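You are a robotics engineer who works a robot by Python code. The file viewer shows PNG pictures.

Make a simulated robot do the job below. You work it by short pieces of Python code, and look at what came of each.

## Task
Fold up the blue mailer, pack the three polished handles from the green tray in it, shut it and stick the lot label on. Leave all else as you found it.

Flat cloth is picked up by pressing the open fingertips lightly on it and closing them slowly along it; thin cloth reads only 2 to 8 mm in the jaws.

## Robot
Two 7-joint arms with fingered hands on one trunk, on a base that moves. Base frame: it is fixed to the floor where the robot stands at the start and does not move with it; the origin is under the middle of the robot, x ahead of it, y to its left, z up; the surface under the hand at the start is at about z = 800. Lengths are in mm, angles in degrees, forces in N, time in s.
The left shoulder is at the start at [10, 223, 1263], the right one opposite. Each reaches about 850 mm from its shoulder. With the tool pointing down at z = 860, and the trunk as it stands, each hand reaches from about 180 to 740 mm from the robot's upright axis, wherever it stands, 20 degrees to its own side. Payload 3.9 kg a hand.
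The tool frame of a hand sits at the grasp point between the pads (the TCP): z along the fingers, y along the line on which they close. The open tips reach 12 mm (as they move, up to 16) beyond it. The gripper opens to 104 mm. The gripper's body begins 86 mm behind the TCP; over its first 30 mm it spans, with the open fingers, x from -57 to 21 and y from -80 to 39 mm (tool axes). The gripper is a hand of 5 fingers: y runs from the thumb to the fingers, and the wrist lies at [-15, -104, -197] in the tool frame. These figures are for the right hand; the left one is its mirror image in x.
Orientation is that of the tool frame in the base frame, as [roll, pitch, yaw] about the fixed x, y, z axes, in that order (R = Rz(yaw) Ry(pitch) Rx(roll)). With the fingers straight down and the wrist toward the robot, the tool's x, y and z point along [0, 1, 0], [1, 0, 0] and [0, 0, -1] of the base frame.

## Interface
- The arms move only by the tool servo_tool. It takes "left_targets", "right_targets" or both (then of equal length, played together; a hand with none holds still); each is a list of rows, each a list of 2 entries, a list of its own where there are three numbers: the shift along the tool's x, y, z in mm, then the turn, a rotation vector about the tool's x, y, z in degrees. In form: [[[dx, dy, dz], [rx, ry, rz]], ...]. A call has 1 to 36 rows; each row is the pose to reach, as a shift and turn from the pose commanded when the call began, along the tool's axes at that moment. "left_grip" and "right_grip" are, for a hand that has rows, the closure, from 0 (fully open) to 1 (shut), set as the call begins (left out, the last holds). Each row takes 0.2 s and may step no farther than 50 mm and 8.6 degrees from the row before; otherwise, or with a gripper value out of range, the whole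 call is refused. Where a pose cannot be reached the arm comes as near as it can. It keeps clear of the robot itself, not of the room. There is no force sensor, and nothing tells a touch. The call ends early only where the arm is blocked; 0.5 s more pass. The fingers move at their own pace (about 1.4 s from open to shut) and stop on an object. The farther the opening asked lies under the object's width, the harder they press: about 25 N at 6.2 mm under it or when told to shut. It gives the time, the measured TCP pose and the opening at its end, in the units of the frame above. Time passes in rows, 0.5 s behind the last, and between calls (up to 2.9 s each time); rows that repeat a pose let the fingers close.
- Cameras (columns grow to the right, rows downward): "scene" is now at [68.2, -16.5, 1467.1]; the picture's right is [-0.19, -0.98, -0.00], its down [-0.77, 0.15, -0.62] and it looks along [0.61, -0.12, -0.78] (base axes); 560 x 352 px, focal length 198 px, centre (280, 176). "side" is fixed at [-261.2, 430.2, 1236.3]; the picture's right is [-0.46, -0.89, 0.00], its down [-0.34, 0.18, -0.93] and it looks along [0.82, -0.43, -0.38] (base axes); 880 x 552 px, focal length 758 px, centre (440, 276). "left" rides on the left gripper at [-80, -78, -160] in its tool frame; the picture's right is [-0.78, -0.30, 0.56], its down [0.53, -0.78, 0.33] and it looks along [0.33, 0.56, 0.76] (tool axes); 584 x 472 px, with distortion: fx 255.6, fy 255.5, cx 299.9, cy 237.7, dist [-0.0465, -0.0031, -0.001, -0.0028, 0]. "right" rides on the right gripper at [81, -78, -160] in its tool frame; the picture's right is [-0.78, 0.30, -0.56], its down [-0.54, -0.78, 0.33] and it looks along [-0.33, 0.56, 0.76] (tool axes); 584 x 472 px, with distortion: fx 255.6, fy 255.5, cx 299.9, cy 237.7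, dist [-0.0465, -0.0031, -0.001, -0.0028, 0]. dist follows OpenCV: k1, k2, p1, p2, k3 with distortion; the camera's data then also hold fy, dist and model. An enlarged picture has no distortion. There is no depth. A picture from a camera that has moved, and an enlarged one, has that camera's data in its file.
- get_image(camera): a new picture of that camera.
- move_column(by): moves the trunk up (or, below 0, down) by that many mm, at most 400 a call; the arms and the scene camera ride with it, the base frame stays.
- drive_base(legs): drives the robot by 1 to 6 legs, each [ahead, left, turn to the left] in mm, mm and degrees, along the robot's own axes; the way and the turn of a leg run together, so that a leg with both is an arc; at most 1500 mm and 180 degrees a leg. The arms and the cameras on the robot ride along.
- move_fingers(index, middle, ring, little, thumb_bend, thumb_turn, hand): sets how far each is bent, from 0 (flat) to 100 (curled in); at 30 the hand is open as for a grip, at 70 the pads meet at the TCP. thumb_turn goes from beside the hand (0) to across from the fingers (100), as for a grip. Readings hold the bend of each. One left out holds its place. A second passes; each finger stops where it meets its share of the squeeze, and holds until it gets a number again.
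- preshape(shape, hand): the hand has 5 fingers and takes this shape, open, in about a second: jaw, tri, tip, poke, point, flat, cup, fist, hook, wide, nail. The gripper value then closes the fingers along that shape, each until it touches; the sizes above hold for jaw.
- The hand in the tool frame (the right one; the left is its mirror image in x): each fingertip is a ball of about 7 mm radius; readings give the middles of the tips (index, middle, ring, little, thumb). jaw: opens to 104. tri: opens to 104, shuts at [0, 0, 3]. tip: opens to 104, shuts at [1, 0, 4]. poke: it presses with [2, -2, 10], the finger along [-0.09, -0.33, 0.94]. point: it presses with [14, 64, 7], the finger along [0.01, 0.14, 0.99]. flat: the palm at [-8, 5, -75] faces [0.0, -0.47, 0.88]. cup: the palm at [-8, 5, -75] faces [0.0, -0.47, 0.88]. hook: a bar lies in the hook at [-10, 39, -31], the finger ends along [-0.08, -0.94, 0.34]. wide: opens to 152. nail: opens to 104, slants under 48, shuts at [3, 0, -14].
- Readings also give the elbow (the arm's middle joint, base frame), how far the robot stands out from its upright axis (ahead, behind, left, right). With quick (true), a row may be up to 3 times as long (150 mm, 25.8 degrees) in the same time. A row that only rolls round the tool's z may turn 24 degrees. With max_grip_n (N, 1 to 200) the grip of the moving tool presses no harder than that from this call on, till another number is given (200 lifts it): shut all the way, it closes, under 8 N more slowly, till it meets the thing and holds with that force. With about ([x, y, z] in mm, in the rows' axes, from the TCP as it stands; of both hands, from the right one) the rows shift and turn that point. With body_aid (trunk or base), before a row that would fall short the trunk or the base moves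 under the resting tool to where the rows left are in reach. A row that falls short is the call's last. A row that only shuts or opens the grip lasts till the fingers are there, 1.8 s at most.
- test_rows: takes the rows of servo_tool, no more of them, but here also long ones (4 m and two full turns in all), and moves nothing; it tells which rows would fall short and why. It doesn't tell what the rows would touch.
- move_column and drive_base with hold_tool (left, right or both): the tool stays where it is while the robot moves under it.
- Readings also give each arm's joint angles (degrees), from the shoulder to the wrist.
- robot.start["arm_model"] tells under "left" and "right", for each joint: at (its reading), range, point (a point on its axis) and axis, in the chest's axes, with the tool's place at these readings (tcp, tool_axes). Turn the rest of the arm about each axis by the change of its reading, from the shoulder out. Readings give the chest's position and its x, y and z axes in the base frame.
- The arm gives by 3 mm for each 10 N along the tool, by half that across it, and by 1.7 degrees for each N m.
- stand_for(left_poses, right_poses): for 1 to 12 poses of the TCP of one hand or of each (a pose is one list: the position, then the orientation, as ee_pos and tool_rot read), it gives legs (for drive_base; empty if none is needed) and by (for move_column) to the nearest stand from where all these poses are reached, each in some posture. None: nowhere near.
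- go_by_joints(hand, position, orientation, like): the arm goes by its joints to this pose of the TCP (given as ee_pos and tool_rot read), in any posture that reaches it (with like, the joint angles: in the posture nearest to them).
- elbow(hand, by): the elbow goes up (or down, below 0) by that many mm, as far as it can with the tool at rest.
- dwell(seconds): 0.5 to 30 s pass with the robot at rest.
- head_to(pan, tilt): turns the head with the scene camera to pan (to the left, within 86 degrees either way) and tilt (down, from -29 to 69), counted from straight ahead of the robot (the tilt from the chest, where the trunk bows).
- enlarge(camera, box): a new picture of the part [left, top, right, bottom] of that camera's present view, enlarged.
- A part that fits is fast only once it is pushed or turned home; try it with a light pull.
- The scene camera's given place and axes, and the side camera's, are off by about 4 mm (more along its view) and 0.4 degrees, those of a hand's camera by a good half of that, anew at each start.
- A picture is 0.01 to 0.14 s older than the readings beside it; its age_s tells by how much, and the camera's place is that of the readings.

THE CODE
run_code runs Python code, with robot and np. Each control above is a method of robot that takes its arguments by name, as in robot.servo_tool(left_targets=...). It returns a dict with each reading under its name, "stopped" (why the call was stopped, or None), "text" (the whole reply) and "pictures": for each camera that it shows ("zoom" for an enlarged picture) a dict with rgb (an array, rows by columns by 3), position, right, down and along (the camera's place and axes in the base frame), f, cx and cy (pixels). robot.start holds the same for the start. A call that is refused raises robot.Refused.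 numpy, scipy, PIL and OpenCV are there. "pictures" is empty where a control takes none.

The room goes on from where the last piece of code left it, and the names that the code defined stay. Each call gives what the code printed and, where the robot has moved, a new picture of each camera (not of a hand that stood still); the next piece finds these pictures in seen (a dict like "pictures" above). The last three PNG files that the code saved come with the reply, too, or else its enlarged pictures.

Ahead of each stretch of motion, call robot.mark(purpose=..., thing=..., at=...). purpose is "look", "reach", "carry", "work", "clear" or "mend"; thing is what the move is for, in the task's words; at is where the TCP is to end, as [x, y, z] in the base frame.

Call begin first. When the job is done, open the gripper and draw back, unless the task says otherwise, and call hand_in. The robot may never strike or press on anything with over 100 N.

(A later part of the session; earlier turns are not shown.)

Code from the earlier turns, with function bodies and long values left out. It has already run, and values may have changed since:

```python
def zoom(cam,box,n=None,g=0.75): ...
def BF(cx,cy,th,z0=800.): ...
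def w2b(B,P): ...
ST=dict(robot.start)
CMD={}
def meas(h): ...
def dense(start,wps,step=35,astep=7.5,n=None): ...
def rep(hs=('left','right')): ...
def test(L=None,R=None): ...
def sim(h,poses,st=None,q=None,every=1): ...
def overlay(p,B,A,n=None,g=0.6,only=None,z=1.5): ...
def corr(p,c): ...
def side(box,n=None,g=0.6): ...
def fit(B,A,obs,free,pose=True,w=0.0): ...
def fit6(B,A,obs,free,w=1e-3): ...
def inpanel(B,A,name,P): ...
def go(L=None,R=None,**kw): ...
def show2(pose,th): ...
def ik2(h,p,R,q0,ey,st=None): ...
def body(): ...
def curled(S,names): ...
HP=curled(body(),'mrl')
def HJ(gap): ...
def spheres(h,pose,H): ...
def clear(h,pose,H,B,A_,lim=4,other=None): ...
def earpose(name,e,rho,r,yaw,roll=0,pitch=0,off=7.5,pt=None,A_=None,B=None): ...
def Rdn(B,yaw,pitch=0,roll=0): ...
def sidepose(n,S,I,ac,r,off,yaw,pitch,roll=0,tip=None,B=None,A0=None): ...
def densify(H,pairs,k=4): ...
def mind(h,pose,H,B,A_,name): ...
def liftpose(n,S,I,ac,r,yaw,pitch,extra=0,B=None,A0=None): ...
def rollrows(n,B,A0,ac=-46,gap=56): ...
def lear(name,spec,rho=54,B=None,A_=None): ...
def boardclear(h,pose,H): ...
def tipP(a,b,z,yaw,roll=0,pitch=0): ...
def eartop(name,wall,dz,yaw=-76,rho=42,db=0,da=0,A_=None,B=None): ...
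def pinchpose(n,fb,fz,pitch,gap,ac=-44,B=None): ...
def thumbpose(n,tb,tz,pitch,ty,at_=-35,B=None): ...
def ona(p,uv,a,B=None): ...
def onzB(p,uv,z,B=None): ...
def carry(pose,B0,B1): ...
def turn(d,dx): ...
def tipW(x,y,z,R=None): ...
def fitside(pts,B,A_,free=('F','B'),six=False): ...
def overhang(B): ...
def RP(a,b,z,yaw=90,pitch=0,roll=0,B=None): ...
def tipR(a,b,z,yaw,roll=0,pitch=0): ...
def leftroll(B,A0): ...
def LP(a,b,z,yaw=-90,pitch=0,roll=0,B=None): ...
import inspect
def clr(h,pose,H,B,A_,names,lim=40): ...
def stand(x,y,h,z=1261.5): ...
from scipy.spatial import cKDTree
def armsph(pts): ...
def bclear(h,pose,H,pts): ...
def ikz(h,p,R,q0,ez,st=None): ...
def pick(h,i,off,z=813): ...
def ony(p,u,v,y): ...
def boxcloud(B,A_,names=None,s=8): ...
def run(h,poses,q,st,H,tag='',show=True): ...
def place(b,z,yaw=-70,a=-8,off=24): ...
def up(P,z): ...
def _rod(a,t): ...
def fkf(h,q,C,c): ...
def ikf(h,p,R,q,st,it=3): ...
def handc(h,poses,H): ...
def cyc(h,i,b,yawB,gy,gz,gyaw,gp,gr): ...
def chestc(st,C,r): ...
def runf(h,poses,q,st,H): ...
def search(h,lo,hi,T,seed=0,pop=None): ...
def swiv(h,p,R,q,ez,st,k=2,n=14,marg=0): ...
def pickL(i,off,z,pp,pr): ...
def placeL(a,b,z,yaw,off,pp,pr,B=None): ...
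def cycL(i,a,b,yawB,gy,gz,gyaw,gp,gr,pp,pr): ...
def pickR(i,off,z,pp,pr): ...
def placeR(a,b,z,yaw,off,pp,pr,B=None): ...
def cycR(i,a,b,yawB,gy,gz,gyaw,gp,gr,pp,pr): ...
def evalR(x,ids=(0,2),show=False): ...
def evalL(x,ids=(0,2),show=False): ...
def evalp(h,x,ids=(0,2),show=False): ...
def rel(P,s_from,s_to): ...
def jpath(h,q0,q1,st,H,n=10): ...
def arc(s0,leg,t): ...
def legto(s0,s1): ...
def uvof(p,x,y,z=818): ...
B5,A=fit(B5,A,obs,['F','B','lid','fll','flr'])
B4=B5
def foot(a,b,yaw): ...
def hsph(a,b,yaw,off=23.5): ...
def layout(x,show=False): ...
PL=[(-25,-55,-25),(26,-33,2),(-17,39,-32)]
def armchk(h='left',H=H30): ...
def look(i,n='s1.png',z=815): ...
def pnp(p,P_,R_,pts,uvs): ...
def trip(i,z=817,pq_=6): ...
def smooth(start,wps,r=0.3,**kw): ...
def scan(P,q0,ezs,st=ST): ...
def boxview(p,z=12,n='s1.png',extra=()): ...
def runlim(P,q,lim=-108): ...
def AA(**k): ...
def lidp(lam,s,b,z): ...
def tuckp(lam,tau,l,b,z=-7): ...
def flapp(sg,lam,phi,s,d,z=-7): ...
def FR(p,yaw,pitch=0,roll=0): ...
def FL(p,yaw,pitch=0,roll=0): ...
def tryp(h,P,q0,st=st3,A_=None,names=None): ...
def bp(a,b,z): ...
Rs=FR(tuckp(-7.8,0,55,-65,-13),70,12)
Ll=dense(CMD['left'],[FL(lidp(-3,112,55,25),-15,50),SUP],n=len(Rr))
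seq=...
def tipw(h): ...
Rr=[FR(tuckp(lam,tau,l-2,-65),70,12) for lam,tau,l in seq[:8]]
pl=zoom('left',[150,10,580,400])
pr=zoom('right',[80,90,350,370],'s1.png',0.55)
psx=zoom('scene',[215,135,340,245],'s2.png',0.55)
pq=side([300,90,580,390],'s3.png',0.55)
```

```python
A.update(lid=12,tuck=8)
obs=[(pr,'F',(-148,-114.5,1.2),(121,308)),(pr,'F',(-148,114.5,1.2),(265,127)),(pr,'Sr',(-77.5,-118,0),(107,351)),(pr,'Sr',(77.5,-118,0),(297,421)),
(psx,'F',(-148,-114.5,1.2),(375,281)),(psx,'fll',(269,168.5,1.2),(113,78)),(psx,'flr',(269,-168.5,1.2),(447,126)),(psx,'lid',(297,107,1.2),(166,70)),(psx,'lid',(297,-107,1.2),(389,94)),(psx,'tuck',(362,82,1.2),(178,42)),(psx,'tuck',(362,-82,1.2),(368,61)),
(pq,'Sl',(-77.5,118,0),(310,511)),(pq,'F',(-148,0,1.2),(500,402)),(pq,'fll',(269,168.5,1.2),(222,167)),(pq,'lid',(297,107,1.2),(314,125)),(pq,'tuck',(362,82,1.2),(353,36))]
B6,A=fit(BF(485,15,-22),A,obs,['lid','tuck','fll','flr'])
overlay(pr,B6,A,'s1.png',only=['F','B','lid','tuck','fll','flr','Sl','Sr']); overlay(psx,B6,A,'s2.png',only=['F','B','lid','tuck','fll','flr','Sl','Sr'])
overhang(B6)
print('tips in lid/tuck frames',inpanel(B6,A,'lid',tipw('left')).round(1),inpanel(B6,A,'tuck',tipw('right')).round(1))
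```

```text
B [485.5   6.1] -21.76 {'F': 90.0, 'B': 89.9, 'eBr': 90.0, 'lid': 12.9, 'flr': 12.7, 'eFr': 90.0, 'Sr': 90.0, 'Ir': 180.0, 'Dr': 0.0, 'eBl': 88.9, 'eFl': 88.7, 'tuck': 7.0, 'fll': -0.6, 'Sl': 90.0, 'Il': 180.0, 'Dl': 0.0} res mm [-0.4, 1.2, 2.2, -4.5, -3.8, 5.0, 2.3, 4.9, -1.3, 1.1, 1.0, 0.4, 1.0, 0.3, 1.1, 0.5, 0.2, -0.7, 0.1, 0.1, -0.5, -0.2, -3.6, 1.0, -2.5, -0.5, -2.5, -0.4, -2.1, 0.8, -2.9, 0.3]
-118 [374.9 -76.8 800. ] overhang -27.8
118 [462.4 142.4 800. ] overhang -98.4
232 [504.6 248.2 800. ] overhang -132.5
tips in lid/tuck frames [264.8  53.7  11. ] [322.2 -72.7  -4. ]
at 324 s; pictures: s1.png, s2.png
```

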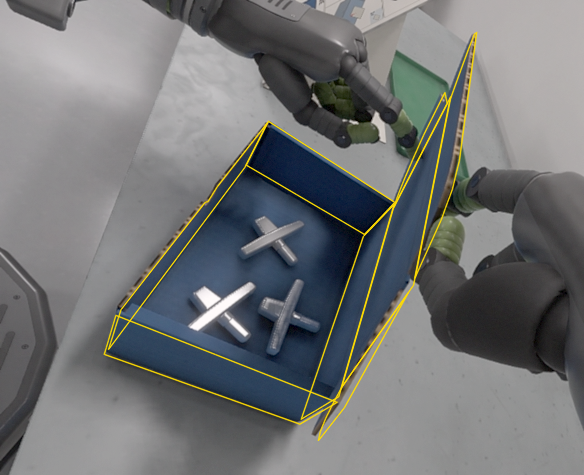

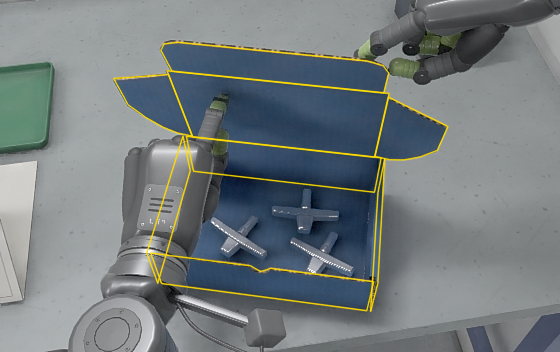

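```python
B4=B6; LT=cKDTree(boxcloud(B4,A,['lid','tuck','fll','flr']))
YR=86.5
Rr=[FR(tuckp(7,4,31,-72),YR,12),FR(tuckp(1,1,40,-71),YR,12),FR(tuckp(-3,0,48,-70,-8),YR,12)]+[FR(tuckp(-4,0,53,-69,-9),YR,12)]*3
SUP=FL(lidp(2,126,-58,9.4),-5,56)
Ll=[CMD['left']]+dense(CMD['left'],[FL(lidp(8,122,10,14),-3,53),SUP],n=5)
qr=sim('right',Rr,every=3); ql=sim('left',Ll,every=3)
print([clr('right',p,{k:v for k,v in HP.items() if k!='iT'},B4,AA(lid=l,tuck=0),None,6) for p,l in zip(Rr,(7,1,0,0,0,0))])
seq=[(0,1,53),(3,7,53),(3.5,17,52),(3.5,29,51),(3.5,41,49.5),(3.5,53,48),(3.5,63,47),(3.5,72,46),(3,84,45),(3,97,44),(2,110,42.5),(1,122,41)]
for lam,tau,l in seq:
    Pr=FR(tuckp(lam,tau,l,-69),YR,12); A_=AA(lid=lam,tuck=tau)
    print(tau,'L',clr('left',SUP,HP,B4,A_,['tuck','F','Sr','Sl','flr'],15),'R',clr('right',Pr,{k:v for k,v in HP.items() if k!='iT'},B4,A_,None,8),clear('left',SUP,HP,B4,A_,lim=-50,other=('right',Pr,HP)))
test(Ll,Rr)
```

```text
0 tcp [ 503. -145. 1041.] q [ 32.  30.  -1. 101.  75. -97. -41.] e 0.0 0.0 elb [ 215. -296. 1028.] wr [ 455. -281. 1212.]
3 tcp [ 541. -158. 1061.] q [ 41.  29.  -4.  91.  75. -98. -44.] e 0.0 0.0 elb [ 249. -293. 1053.] wr [ 494. -293. 1233.]
5 tcp [ 541. -158. 1061.] q [ 41.  29.  -4.  91.  75. -98. -44.] e 0.0 0.0 elb [ 249. -293. 1053.] wr [ 494. -293. 1233.]
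0 tcp [514.  66. 938.] q [ 24.  26. -69. 109. -52. -52.  84.] e 0.0 0.0 elb [211. 440. 985.] wr [314. 155. 984.]
3 tcp [503.   0. 944.] q [ 25.  18. -72. 103. -59. -49.  86.] e 0.0 0.0 elb [219. 398. 974.] wr [310. 109. 975.]
5 tcp [499. -44. 947.] q [ 26.  12. -73.  97. -63. -49.  88.] e 0.0 0.0 elb [224. 361. 969.] wr [308.  70. 971.]
[{'tuck': (-0.9, 'iD')}, {'tuck': (-1.3, 'iD')}, {}, {}, {}, {}]
1 L {} R {'tuck': (1.4, 'iD')} []
7 L {} R {'tuck': (3.5, 'iD')} []
17 L {} R {'tuck': (5.8, 'iD')} []
29 L {} R {} []
41 L {} R {} []
53 L {'tuck': (14.1, 'iD')} R {} []
63 L {'tuck': (12.3, 'iD')} R {} []
72 L {'tuck': (6.8, 'iP')} R {} [(15, 'iP', 'other iT')]
84 L {'tuck': (-2.5, 'ip')} R {} [(8, 'iP', 'other iT')]
97 L {'tuck': (-9.5, 'iP')} R {} [(1, 'iP', 'other iT')]
110 L {'tuck': (-4.1, 'iD')} R {} [(0, 'iP', 'other iT')]
122 L {'tuck': (-8.5, 'iD')} R {} [(3, 'iD', 'other iT')]
every row is in reach
left fingertips at the last pose, as now bent (base frame): [[523.0, -71.0, 999.0], [456.0, -11.0, 974.0], [458.0, 5.0, 974.0], [461.0, 17.0, 977.0], [486.0, -56.0, 988.0]]
right fingertips at the last pose, as now bent (base frame): [[555.0, -94.0, 1075.0], [542.0, -178.0, 1116.0], [554.0, -188.0, 1120.0], [565.0, -194.0, 1124.0], [535.0, -128.0, 1092.0]]
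at 324 s; pictures: scene, side
```

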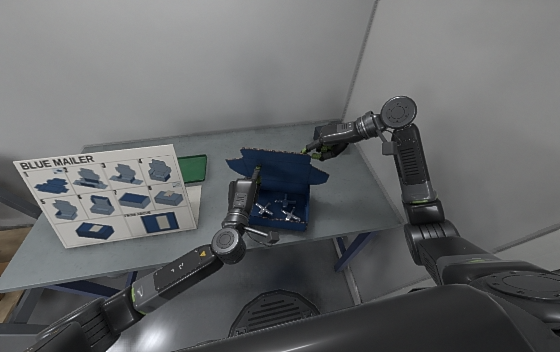

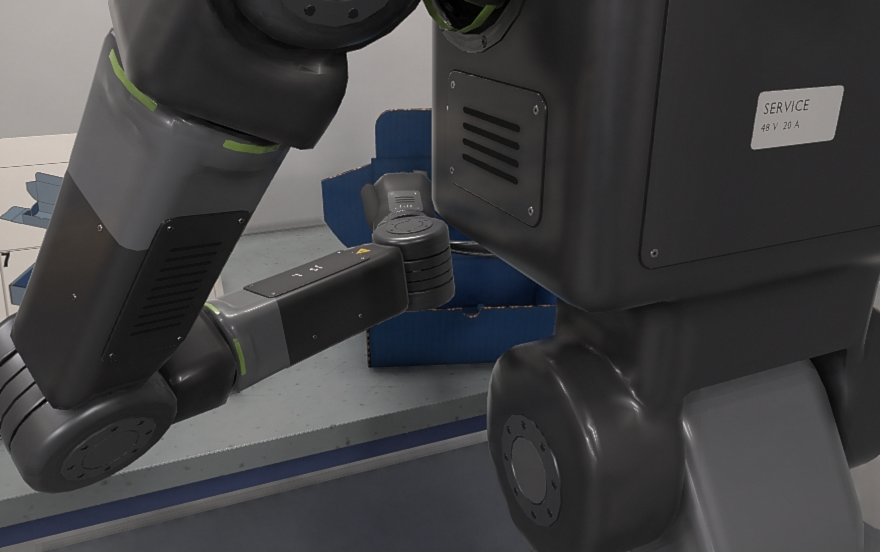

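```python
robot.mark(purpose='mend',thing='tuck flap of the blue mailer',at=SUP[0].round().tolist())
r=go(L=Ll,R=Rr); A.update(lid=0,tuck=0)
pr=zoom('right',[80,90,400,400]); overlay(pr,B4,A,'s1.png',only=['lid','tuck','fll','flr','F','Sr','Sl'])
psx=zoom('scene',[215,120,345,245]); overlay(psx,B4,A,'s2.png',only=['F','B','lid','tuck','fll','flr','Sl','Sr'])
print(inpanel(B4,A,'lid',tipw('left')).round(1),inpanel(B4,A,'tuck',tipw('right')).round(1))
```

```text
left pos [497.8 -44.1 947.9] rpy [123.9  -0.4  63.4] err [-1.6 -0.5  0.7] aerr 0.4 gap 0.1 
   q [25.8, 12.0, -73.4, 98.0, -62.8, -49.4, 87.2] elbow [224.6, 360.4, 969.9] 
   bend [29.0, 100.0, 100.0, 100.0, 98.0, 87.0] tips [[-13.1, 61.6, -0.4], [10.3, -7.0, -58.4], [24.4, -9.7, -63.8], [36.6, -9.2, -67.3], [-17.5, 31.5, -27.6]]
right pos [ 542.  -156.7 1059.4] rpy [167.8  -0.2 154.6] err [ 0.8  0.9 -1.9] aerr 0.3 gap 0.0 
   q [40.5, 29.3, -4.3, 91.4, 75.1, -97.9, -43.2] elbow [248.7, -292.2, 1054.6] 
   bend [29.0, 100.0, 100.0, 100.0, 98.0, 88.0] tips [[14.7, 62.6, -0.5], [-10.0, -6.6, -57.8], [-24.8, -10.5, -62.3], [-37.1, -10.5, -67.5], [16.7, 31.6, -27.1]]
[273.4 -58.3  16.2] [347.5 -68.3 -23. ]
at 326 s; pictures: scene, right, left, side, s1.png, s2.png
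```

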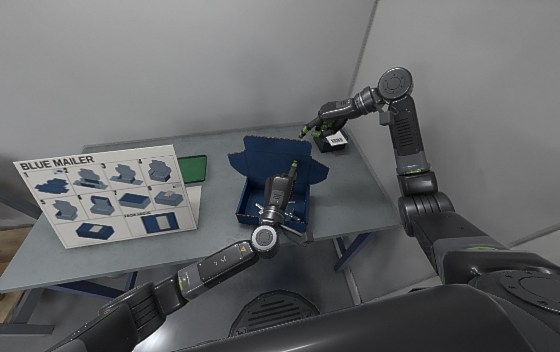

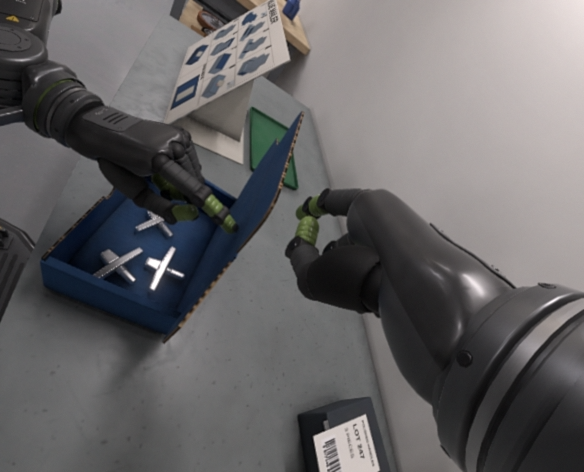

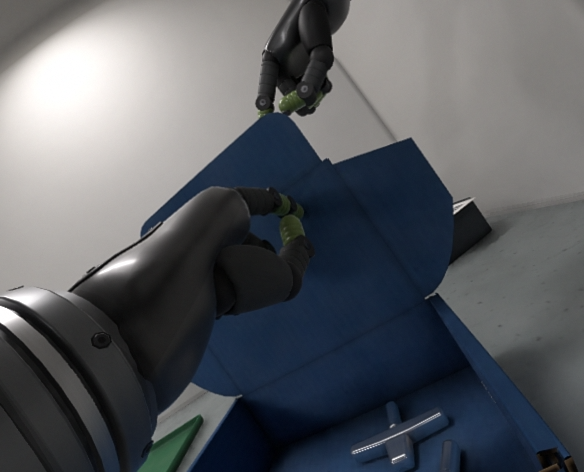

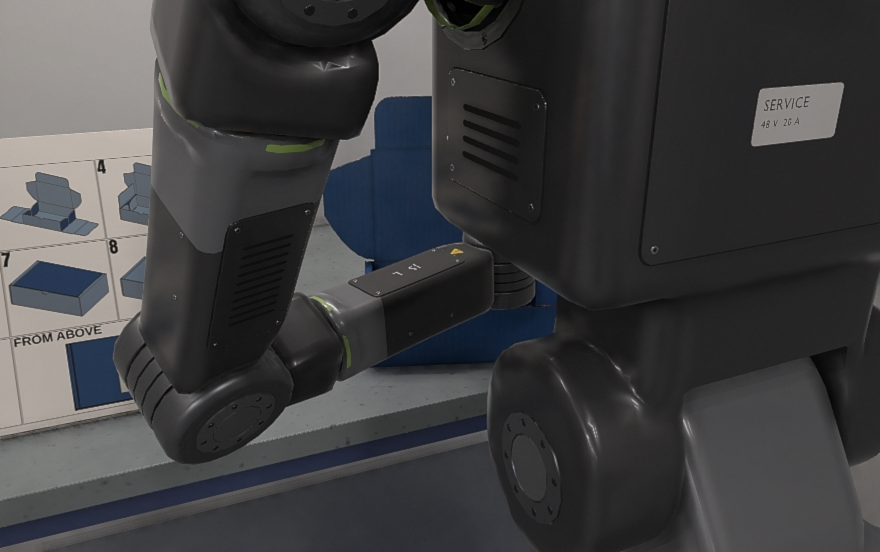

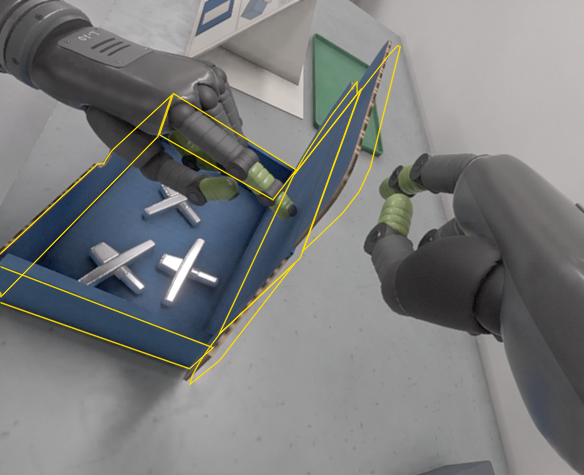

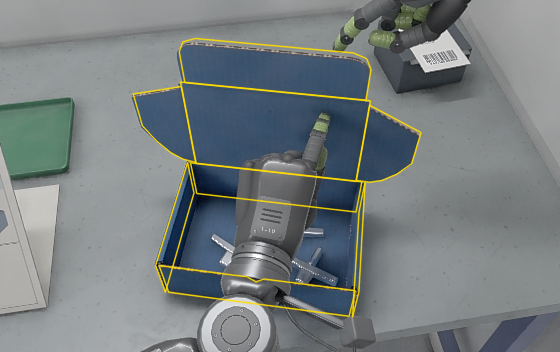

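```python
robot.mark(purpose='work',thing='tuck flap of the blue mailer',at=FR(tuckp(1,122,41,-69),YR,12)[0].round().tolist())
Rr=[FR(tuckp(lam,tau,l+1,-68),YR,12) for lam,tau,l in seq[:7]]
r=go(R=Rr); A.update(lid=3.5,tuck=63)
pr=zoom('right',[80,90,400,400]); overlay(pr,B4,A,'s1.png',only=['lid','tuck','fll','flr','F','Sr','Sl'])
psx=zoom('scene',[215,120,345,245]); overlay(psx,B4,A,'s2.png',only=['F','B','lid','tuck','fll','flr','Sl','Sr'])
print(inpanel(B4,A,'lid',tipw('left')).round(1),inpanel(B4,A,'tuck',tipw('right')).round(1),ST['left_fingertips'][0])
```

```text
right pos [ 471.7 -128.  1039.8] rpy [167.2  -0.2 153.9] err [-0.4  1.   2.8] aerr 1.2 gap 95.9 
   q [26.8, 29.4, 0.3, 109.8, 75.3, -96.8, -35.9] elbow [194.7, -297.0, 1014.4] 
   bend [29.0, 100.0, 100.0, 100.0, 98.0, 88.0] tips [[14.3, 63.1, -0.5], [-10.0, -6.6, -57.8], [-24.8, -10.5, -62.3], [-37.1, -10.5, -67.5], [16.7, 31.6, -27.1]]
[269.  -56.8  13.4] [346.8 -67.3 -10.8] [-11.9, 56.8, 0.6]
at 328 s; pictures: scene, right, left, side, s1.png, s2.png
```

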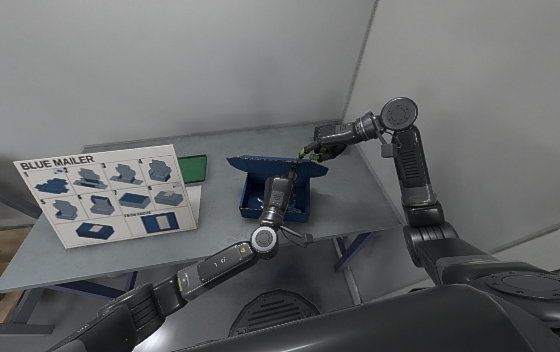

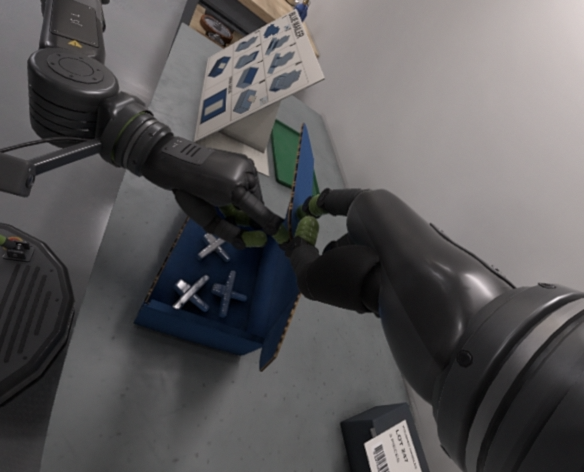

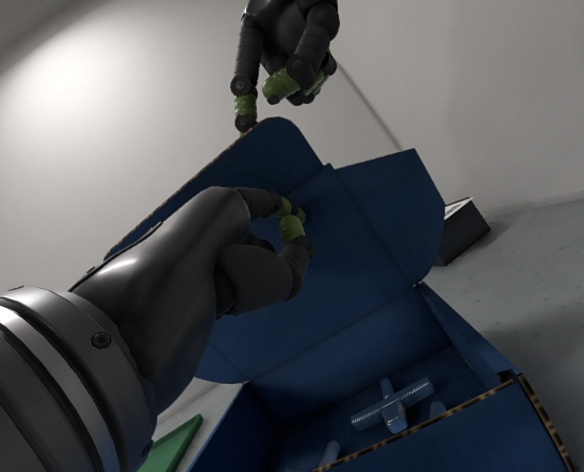

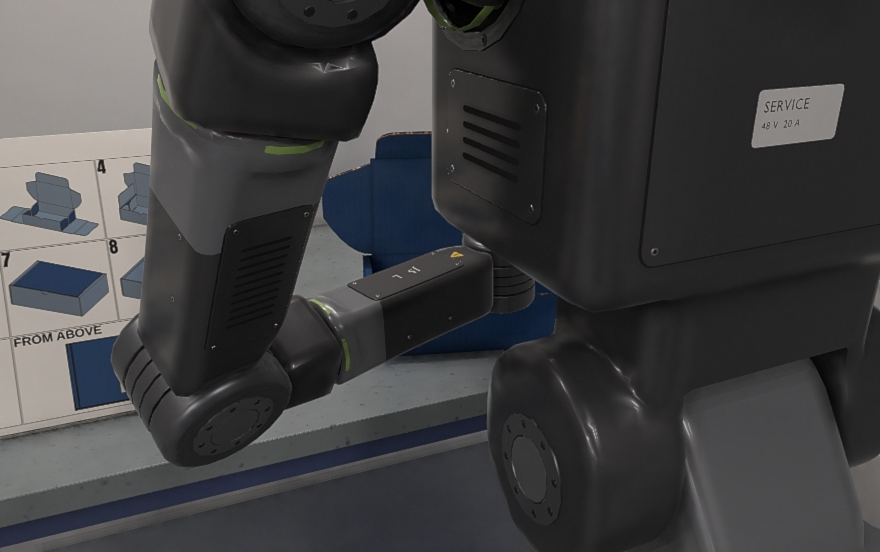

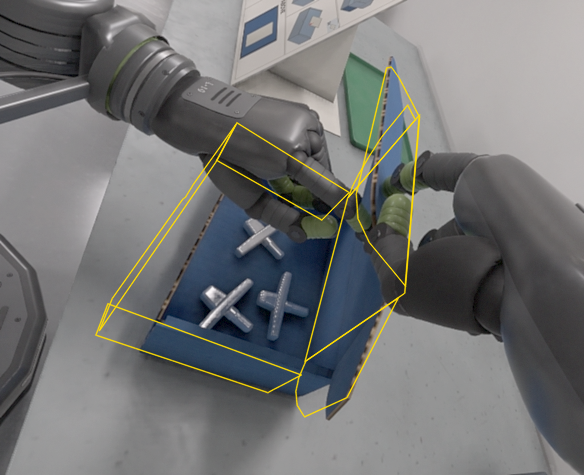

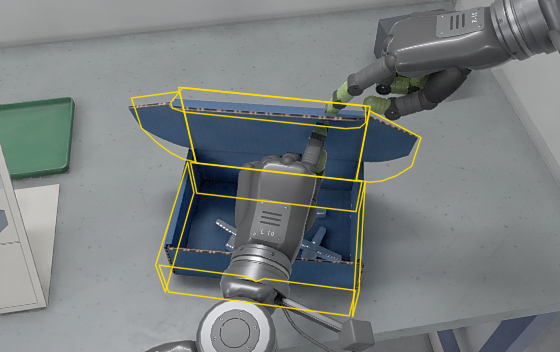

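```python
pr=zoom('right',[120,110,360,385],'s1.png',0.55)
psx=zoom('scene',[220,135,335,235],'s2.png',0.55)
pq=side([310,110,580,380],'s3.png',0.55)
pl=zoom('left',[90,90,584,472])
```

```text
at 328 s; pictures: s1.png, s2.png, s3.png
```

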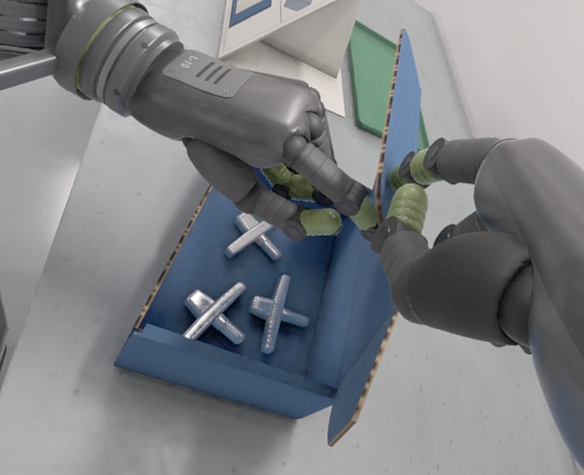

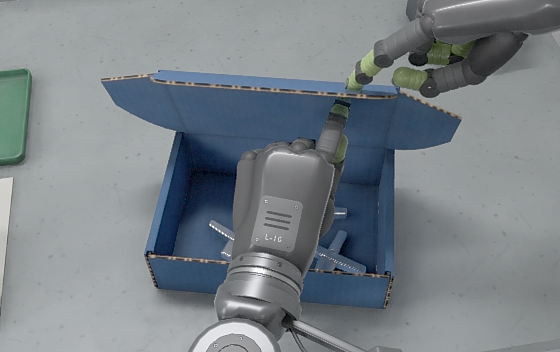

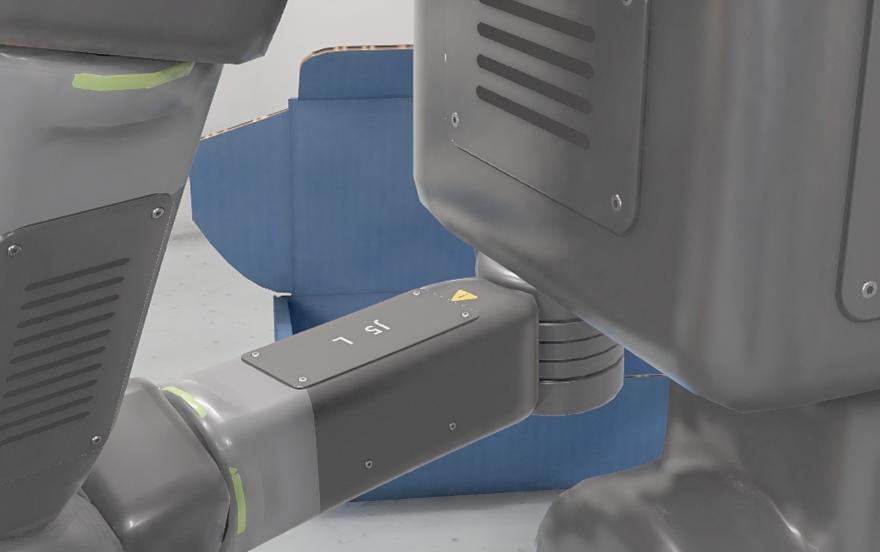

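```python
A.update(lid=20,tuck=30)
obs=[(pr,'F',(-148,-114.5,1.2),(135,329)),(pr,'Sr',(-77.5,-118,0),(114,365)),(pr,'Sr',(77.5,-118,0),(297,419)),(pr,'flr',(269,-168.5,1.2),(330,445)),
(psx,'F',(-148,-114.5,1.2),(388,278)),(psx,'F',(-148,114.5,1.2),(148,254)),(psx,'fll',(269,168.5,1.2),(101,79)),(psx,'flr',(269,-168.5,1.2),(461,117)),(psx,'lid',(297,107,0),(159,71)),(psx,'Sr',(-77.5,-118,0),(388,308)),(psx,'Sl',(-77.5,118,0),(157,289)),
(pq,'lid',(297,107,1.2),(289,99)),(pq,'tuck',(362,82,1.2),(332,48)),(pq,'Sl',(77.5,189,0),(274,297))]
B7,A7=fit(BF(510,0,-20),A,obs,['lid','tuck','fll','flr'])
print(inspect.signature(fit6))
try: r6=fit6(B7,A7,obs,['lid','tuck','fll','flr'])
except Exception as e: print(e)
overlay(pr,B7,A7,'s1.png',only=['F','B','lid','tuck','fll','flr','Sl','Sr']); overlay(psx,B7,A7,'s2.png',only=['F','B','lid','tuck','fll','flr','Sl','Sr']); overlay(pl,B7,A7,'s3.png',only=['F','B','lid','tuck','fll','flr','Sl','Sr'])
print('tips in lid/tuck frames',inpanel(B7,A7,'lid',tipw('left')).round(1),inpanel(B7,A7,'tuck',tipw('right')).round(1)); rep()
```

```text
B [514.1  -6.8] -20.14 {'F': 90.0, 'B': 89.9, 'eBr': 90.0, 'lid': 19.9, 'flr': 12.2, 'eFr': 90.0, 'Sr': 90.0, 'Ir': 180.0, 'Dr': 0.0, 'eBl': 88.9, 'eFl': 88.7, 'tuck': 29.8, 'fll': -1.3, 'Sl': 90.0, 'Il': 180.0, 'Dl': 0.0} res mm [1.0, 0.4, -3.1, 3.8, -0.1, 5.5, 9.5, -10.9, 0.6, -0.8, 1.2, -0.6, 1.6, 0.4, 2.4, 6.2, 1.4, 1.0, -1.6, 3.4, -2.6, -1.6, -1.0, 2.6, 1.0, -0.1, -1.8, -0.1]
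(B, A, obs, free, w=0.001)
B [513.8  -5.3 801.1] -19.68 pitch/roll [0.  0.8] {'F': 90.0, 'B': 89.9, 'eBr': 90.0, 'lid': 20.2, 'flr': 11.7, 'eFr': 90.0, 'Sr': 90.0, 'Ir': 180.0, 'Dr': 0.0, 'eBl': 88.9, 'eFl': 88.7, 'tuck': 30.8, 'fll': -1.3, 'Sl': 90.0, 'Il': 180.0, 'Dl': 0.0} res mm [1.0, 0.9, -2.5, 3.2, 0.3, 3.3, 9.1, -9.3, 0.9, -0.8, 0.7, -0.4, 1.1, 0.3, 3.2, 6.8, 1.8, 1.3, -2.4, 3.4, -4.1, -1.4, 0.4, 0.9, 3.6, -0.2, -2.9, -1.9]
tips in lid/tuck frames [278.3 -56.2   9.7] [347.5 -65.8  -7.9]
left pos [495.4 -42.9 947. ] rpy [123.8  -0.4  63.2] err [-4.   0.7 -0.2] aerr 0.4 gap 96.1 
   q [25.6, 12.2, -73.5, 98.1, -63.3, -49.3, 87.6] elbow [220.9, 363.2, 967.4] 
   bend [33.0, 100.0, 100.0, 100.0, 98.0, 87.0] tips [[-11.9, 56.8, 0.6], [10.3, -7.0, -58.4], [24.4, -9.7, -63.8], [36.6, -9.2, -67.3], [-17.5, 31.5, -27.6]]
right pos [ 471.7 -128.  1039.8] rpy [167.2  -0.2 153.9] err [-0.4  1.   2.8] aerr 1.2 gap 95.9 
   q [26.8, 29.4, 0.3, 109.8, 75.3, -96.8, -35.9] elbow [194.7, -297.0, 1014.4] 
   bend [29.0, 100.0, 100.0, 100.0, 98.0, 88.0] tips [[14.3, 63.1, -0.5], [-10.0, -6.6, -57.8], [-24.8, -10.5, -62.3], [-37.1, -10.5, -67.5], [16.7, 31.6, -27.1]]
at 328 s; pictures: s1.png, s2.png, s3.png
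```

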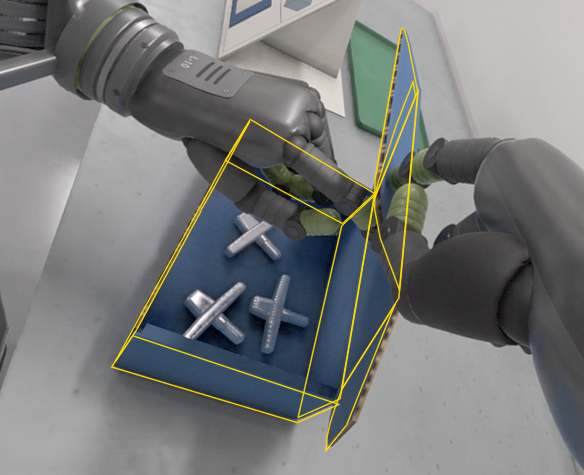

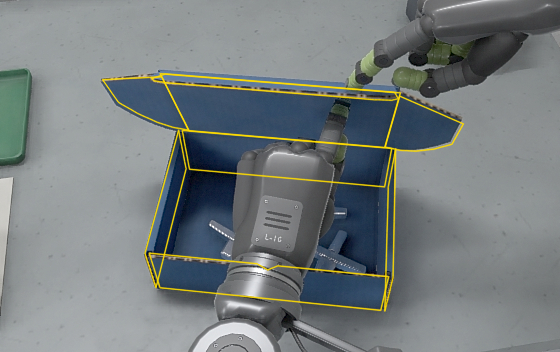

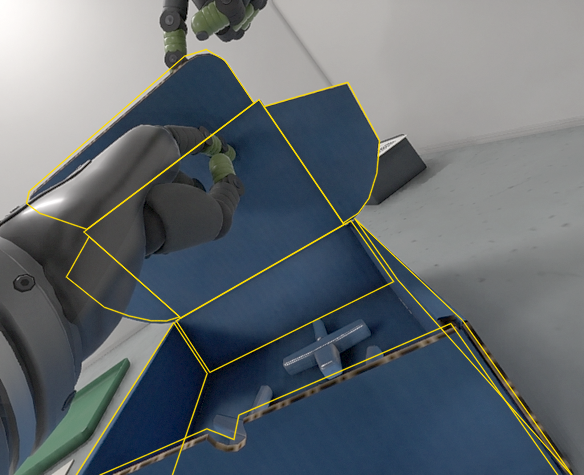

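```python
B4=BF(514,-6,-20); A.update(lid=20,tuck=30,flr=12,fll=-1)
boxview(pr,12,'s1.png',PL)
Ar=AA(lid=11,tuck=16); LT=cKDTree(boxcloud(B4,Ar,['lid','tuck','fll','flr']))
noT={k:v for k,v in HP.items() if k!='iT'}
for yaw in(-45,-55,-65):
    print(yaw,clr('left',FL(bp(-2,2,8),yaw,-6),noT,B4,Ar,None,22))
R1=FR(flapp(-1,9,12,72,52,-15),68,4)
Rr=[FR(tuckp(16,24,51,-67),85,12),FR(tuckp(11,16,53,-68,-9),85,12)]
Rr+=smooth(Rr[-1],[FR(bp(72,-85,276),83,10),FR(bp(88,-150,250),75,6),R1],n=8)
Ll=[CMD['left']]+smooth(CMD['left'],[FL(bp(5,-40,190),-12,48),FL(bp(-8,0,115),-45,3),FL(bp(-2,2,60),-55,-6),FL(bp(-2,2,22),-55,-6)],step=30,astep=7.8)
print(len(Ll),len(Rr)); qr=sim('right',Rr,every=3); ql=sim('left',Ll,every=3)
print([clr('right',p,HP,B4,Ar,None,9) for p in Rr]); print([clr('left',p,HP,B4,Ar,None,12) for p in Ll])
print([clear('left',l,HP,B4,Ar,lim=-50,other=('right',r_,HP)) for l,r_ in zip(Ll,Rr)])
```

```text
-45 {'base': (15.7, 'iD'), 'F': (4.0, 'tM'), 'eFl': (21.9, 'lT'), 'Tl': (15.7, 'lT'), 'Il': (13.3, 'lT')}
-55 {'base': (15.7, 'iD'), 'F': (13.9, 'tM'), 'Tl': (15.6, 'lT'), 'Il': (13.2, 'lT')}
-65 {'base': (15.7, 'iD'), 'lid': (21.9, 'lM'), 'Tl': (16.1, 't1'), 'Il': (15.5, 't1')}
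13 10
0 tcp [ 487. -134. 1049.] q [ 31.  30.  -1. 105.  76. -98. -37.] e 0.0 0.0 elb [ 210. -295. 1024.] wr [ 440. -270. 1220.]
3 tcp [ 532. -186. 1060.] q [ 40.  32.  -3.  92.  74. -99. -42.] e 0.0 0.0 elb [ 238. -308. 1056.] wr [ 481. -311. 1238.]
6 tcp [ 514. -235. 1014.] q [ 30.  36.   2.  95.  70. -96. -42.] e 0.0 0.0 elb [ 196. -326. 1040.] wr [ 452. -342. 1201.]
9 tcp [ 494. -238.  941.] q [ 19.  34.   4.  97.  65. -88. -43.] e 0.0 0.0 elb [ 150. -317. 1009.] wr [ 426. -336. 1131.]
0 tcp [499. -44. 947.] q [ 26.  12. -73.  97. -62. -49.  88.] e 0.0 0.0 elb [224. 361. 970.] wr [308.  70. 971.]
3 tcp [481.   3. 936.] q [ 40.  27. -80. 111. -23. -46.  70.] e 0.0 0.0 elb [ 274.  439. 1028.] wr [ 330.  141. 1027.]
6 tcp [486.  32. 924.] q [ 62.  32. -93. 110.  16. -39.  54.] e 0.0 0.0 elb [ 336.  462. 1123.] wr [ 390.  168. 1073.]
9 tcp [496.  57. 902.] q [  82.   26. -110.   97.   65.  -30.   21.] e 0.0 0.0 elb [ 378.  433. 1211.] wr [ 461.  166. 1095.]
12 tcp [510.  61. 829.] q [  75.   18. -109.   78.   86.  -34.  -12.] e 0.0 0.0 elb [ 382.  388. 1170.] wr [ 503.  145. 1036.]
[{'tuck': (-0.4, 'iD')}, {'tuck': (1.5, 'iT')}, {}, {}, {}, {}, {}, {}, {}, {}]
[{'lid': (11.2, 'iT')}, {}, {}, {}, {}, {}, {}, {}, {}, {}, {}, {}, {'base': (11.5, 'iT')}]
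[[], [], [], [], [], [], [], [], [], []]
at 328 s; pictures: s1.png
```

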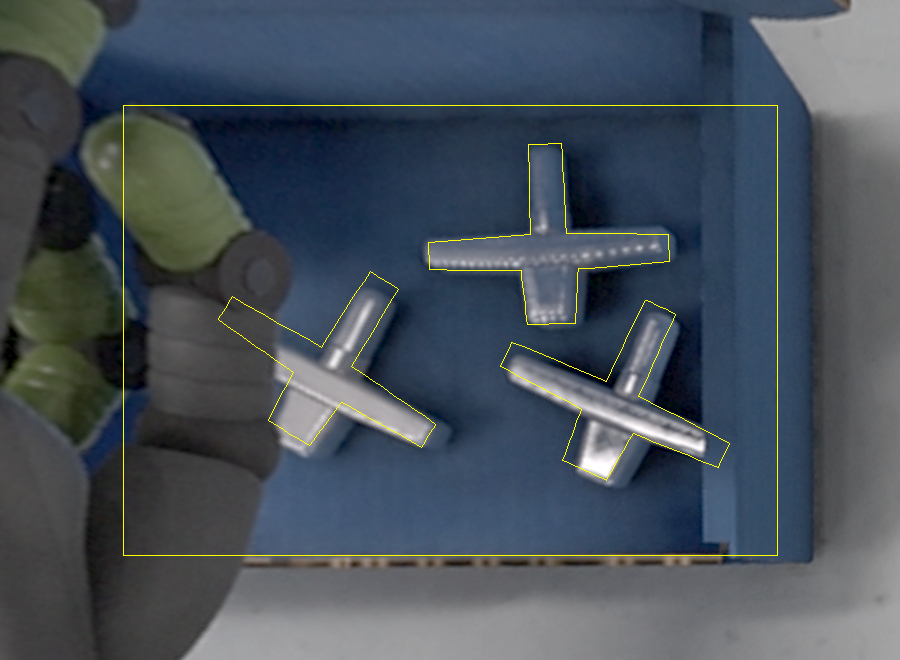

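```python
R1=FR(flapp(-1,9,12,72,52,-17),52,-3)
Rr=[FR(tuckp(16,24,51,-67),85,12),FR(tuckp(11,16,53,-68,-9),83,11)]
Rr+=smooth(Rr[-1],[FR(bp(76,-85,278),72,6),FR(bp(92,-150,250),57,0),R1],n=10)
qr=sim('right',Rr,every=3); print([clr('right',p,HP,B4,Ar,None,9) for p in Rr])
robot.mark(purpose='reach',thing='right side flap of the lid',at=R1[0].round().tolist())
r=go(L=Ll,R=Rr); print(ST['stands out'])
A.update(lid=10,tuck=16)
pr=zoom('right',[80,60,430,400]); overlay(pr,B4,A,'s1.png',only=['lid','tuck','fll','flr','F','Sr','Sl'])
psx=zoom('scene',[215,120,345,245]); overlay(psx,B4,A,'s2.png',only=['F','B','lid','tuck','fll','flr','Sl','Sr'])
pl=zoom('left',[170,60,520,400]); overlay(pl,B4,A,'s3.png',only=['F','B','lid','flr','Sl','Sr'])
```

```text
0 tcp [ 487. -134. 1049.] q [ 31.  30.  -1. 105.  76. -98. -37.] e 0.0 0.0 elb [ 210. -295. 1024.] wr [ 440. -270. 1220.]
3 tcp [ 522. -165. 1068.] q [ 38.  31.  -4. 101.  68. -99. -30.] e 0.0 0.0 elb [ 235. -303. 1049.] wr [ 460. -278. 1251.]
6 tcp [ 512. -212. 1053.] q [ 34.  35.  -2. 104.  62. -99. -22.] e 0.0 0.0 elb [ 213. -322. 1048.] wr [ 440. -296. 1247.]
9 tcp [ 493. -228.  993.] q [ 24.  36.   0. 107.  56. -94. -20.] e 0.0 0.0 elb [ 170. -323. 1023.] wr [ 420. -296. 1193.]
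11 tcp [ 482. -228.  949.] q [ 17.  35.   0. 107.  52. -90. -20.] e 0.0 0.0 elb [ 145. -318. 1008.] wr [ 410. -291. 1152.]
[{'tuck': (-0.4, 'iD')}, {'tuck': (1.5, 'iT')}, {}, {}, {}, {}, {}, {}, {}, {}, {}, {'flr': (8.5, 'tT')}]
left pos [508.6  60.4 829. ] rpy [-173.8   -0.2   14.8] err [-1.5 -0.3  0.4] aerr 0.3 gap 0.0 
   q [78.1, 17.5, -113.7, 79.9, 87.5, -30.8, -9.5] elbow [385.5, 387.9, 1186.3] 
   bend [28.0, 100.0, 100.0, 100.0, 98.0, 87.0] tips [[-13.0, 59.3, 2.0], [10.3, -7.0, -58.4], [24.4, -9.7, -63.8], [36.6, -9.2, -67.3], [-17.5, 31.5, -27.6]]
right pos [ 481.9 -225.9  948.3] rpy [-1.769e+02 -1.000e-01  1.221e+02] err [ 0.3  2.5 -1.1] aerr 0.2 gap 95.9 
   q [17.0, 35.4, -0.1, 108.0, 52.7, -89.2, -19.2] elbow [143.7, -320.2, 1009.2] 
   bend [29.0, 100.0, 100.0, 100.0, 98.0, 88.0] tips [[14.1, 62.6, 0.4], [-10.0, -6.6, -57.8], [-24.8, -10.5, -62.3], [-37.1, -10.5, -67.5], [16.7, 31.6, -27.1]]
[524.0, 317.0, 380.0, 485.0]
at 331 s; pictures: scene, right, left, side, s1.png, s2.png, s3.png
```

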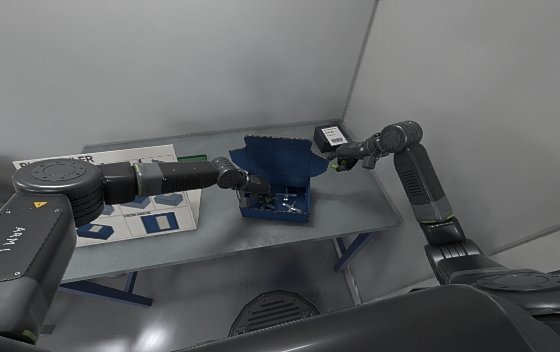

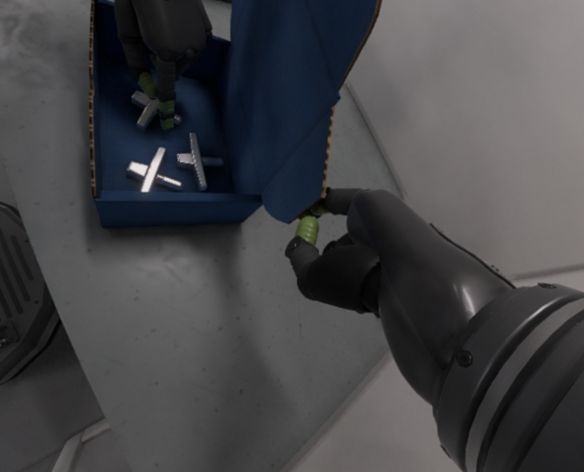

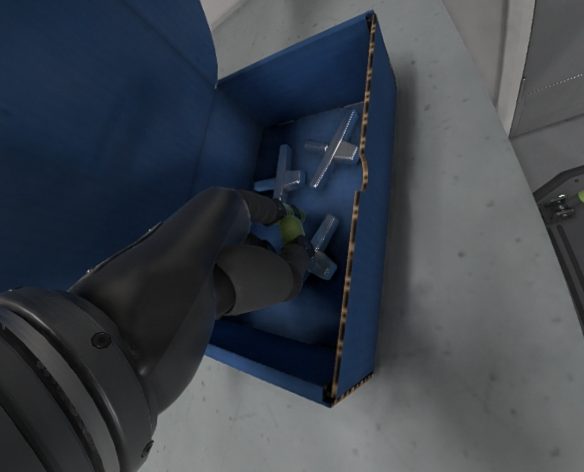

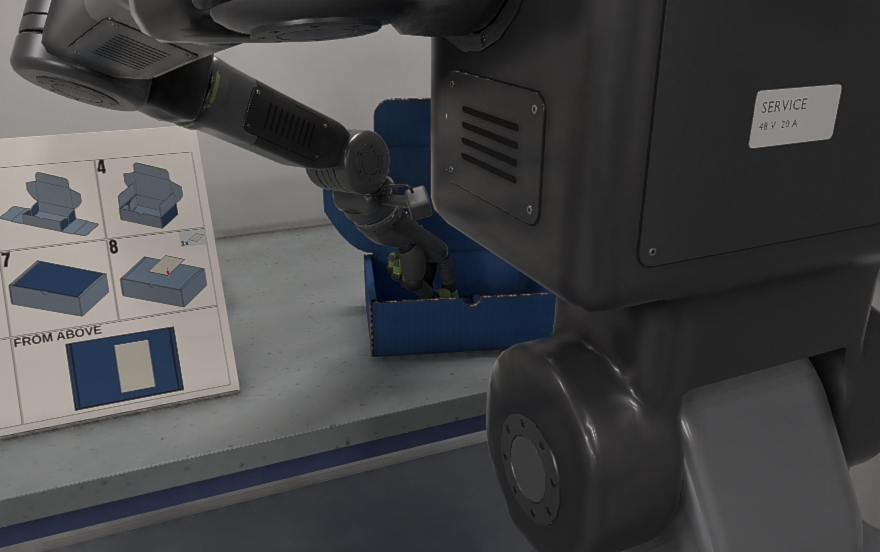

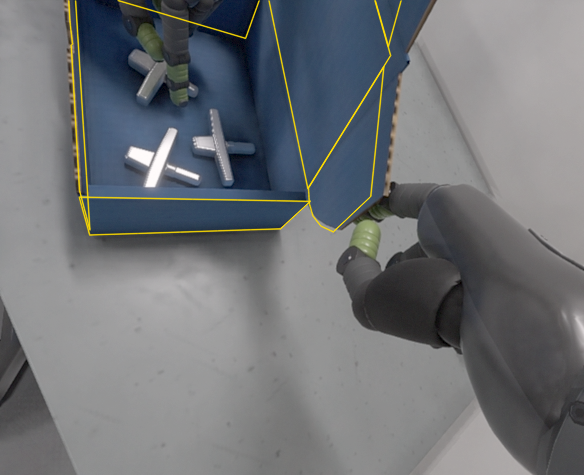

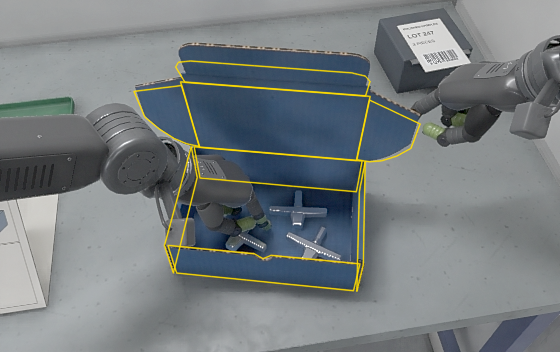

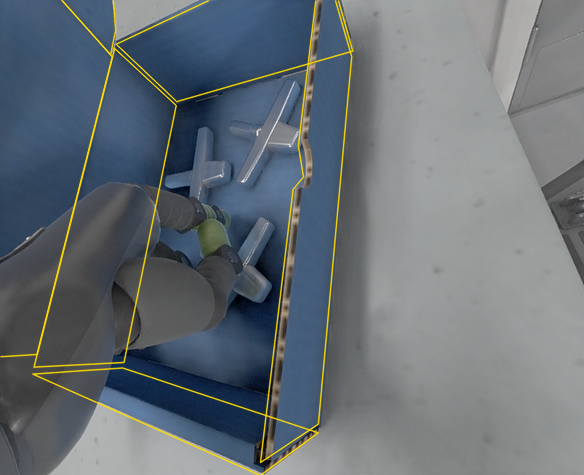

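```python
obs=[(pr,'F',(-148,-114.5,1.2),(79,192)),(pr,'Sr',(-77.5,-118,0),(90,235)),(pr,'Sr',(77.5,-118,0),(280,229)),(pr,'flr',(269,-168.5,1.2),(388,192)),(pr,'lid',(297,-107,1.2),(408,62)),
(psx,'F',(-148,-114.5,1.2),(361,263)),(psx,'fll',(269,168.5,1.2),(135,85)),(psx,'flr',(269,-168.5,1.2),(421,114)),(psx,'tuck',(362,82,1.2),(195,43)),(psx,'tuck',(362,-82,1.2),(352,55)),
(pl,'F',(-148,114.5,1.2),(264,463)),(pl,'Sl',(-77.5,118,0),(320,431)),(pl,'B',(148,-107,1.2),(116,50))]
B4,A=fit(B4,A,obs,['lid','tuck','fll','flr'])
print(inpanel(B4,A,'flr',tipw('right')).round(1),w2b(B4,tipw('left')).round(1))
fs=[(4,14,53,52,-3),(7,22,53,53,0),(8,33,52,55,4),(7,45,51,57,8),(5,57,50,60,12),(3,69,49,62,16),(2,81,48,64,20),(1,93,47,66,24),(0,104,46,68,27)]
Rr=[FR(flapp(-1,lam,phi,72,d),yw,pt_) for lam,phi,d,yw,pt_ in fs]
HOLDL=FL(bp(-2,2,1.5),-55,-6)
for (lam,phi,*_),p in zip(fs,Rr): print(phi,clr('right',p,noT,B4,AA(lid=lam,flr=phi),None,5),clear('left',HOLDL,HP,B4,A,lim=-50,other=('right',p,HP)))
q=sim('right',Rr,every=3)
```

```text
B [513.3  -6.3] -19.95 {'F': 90.0, 'B': 89.9, 'eBr': 90.0, 'lid': 5.7, 'flr': 9.9, 'eFr': 90.0, 'Sr': 90.0, 'Ir': 180.0, 'Dr': 0.0, 'eBl': 88.9, 'eFl': 88.7, 'tuck': 10.6, 'fll': -1.3, 'Sl': 90.0, 'Il': 180.0, 'Dl': 0.0} res mm [-0.8, -0.6, -0.9, 2.7, 0.5, 1.8, 1.4, 2.6, 0.9, -1.1, -0.7, 2.0, 1.6, 0.6, 0.0, 1.9, -0.3, 0.4, 1.8, -0.3, -0.3, -0.6, -0.4, 2.5, -2.8, 5.8]
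[ 218.9 -157.8   -9.8] [-4.3  5.5 20.6]
14 {'flr': (-0.5, 'iP')} []
22 {'flr': (0.8, 'iD')} []
33 {'flr': (1.5, 'iD')} []
45 {'flr': (2.2, 'iD')} []
57 {'flr': (3.4, 'iD')} []
69 {'flr': (4.9, 'iD')} []
81 {} []
93 {} []
104 {} []
0 tcp [ 476. -226.  949.] q [ 16.  36.   0. 109.  53. -89. -19.] e 0.0 0.0 elb [ 139. -320. 1008.] wr [ 405. -288. 1151.]
3 tcp [ 457. -209.  933.] q [  4.  33.   8. 113.  59. -79. -29.] e 0.0 0.0 elb [  87. -307.  987.] wr [ 362. -300. 1114.]
6 tcp [ 465. -183.  923.] q [  1.  28.  11. 109.  70. -72. -45.] e 0.0 0.0 elb [  72. -284.  971.] wr [ 356. -309. 1072.]
8 tcp [ 478. -166.  917.] q [  2.  25.  11. 104.  77. -70. -56.] e 0.0 0.0 elb [  79. -268.  964.] wr [ 368. -312. 1046.]
at 331 s; pictures: none, as the robot has not moved
```

```python
HOLDL=FL(bp(0,-1,3),-55,-6)
Ll=[FL(bp(0,-1,11),-55,-6),HOLDL,HOLDL]
Rr=[CMD['right']]*3+[FR(flapp(-1,lam,phi,72,d),yw,pt_) for lam,phi,d,yw,pt_ in [(6,14,53,52,-3)]+fs[1:]]
robot.mark(purpose='work',thing='right side flap of the lid',at=Rr[-1][0].round().tolist())
r=go(L=Ll,R=Rr); A.update(lid=0,flr=100)
pr=zoom('right',[100,40,430,340]); overlay(pr,B4,A,'s1.png',only=['lid','tuck','fll','flr','F','Sr','Sl'])
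psx=zoom('scene',[215,120,345,245]); overlay(psx,B4,A,'s2.png',only=['F','B','lid','tuck','fll','flr','Sl','Sr'])
print(inpanel(B4,A,'flr',tipw('right')).round(1),w2b(B4,tipw('left')).round(1))
```

```text
left pos [509.   55.7 813.8] rpy [-174.9    0.    15. ] err [-1.2 -1.2  4.2] aerr 0.9 gap 0.0 
   q [75.4, 16.5, -112.8, 76.9, 88.2, -29.4, -12.0] elbow [385.5, 380.4, 1171.7] 
   bend [27.0, 100.0, 100.0, 100.0, 98.0, 87.0] tips [[-13.8, 65.3, -1.0], [10.3, -7.0, -58.4], [24.4, -9.7, -63.8], [36.6, -9.2, -67.3], [-17.5, 31.5, -27.6]]
right pos [ 478.1 -165.6  917.1] rpy [ 1.531e+02 -1.000e-01  1.378e+02] err [-0.3  0.5 -0.1] aerr 0.3 gap 0.0 
   q [1.9, 25.5, 10.5, 104.2, 77.1, -69.0, -54.6] elbow [80.2, -271.1, 964.4] 
   bend [28.0, 100.0, 100.0, 100.0, 98.0, 88.0] tips [[15.2, 63.1, 0.7], [-10.0, -6.6, -57.8], [-24.8, -10.5, -62.3], [-37.1, -10.5, -67.5], [16.7, 31.6, -27.1]]
[ 219.3 -154.9   -2.8] [ 0.8 -4.4  9. ]
at 334 s; pictures: scene, right, left, side, s1.png, s2.png
```

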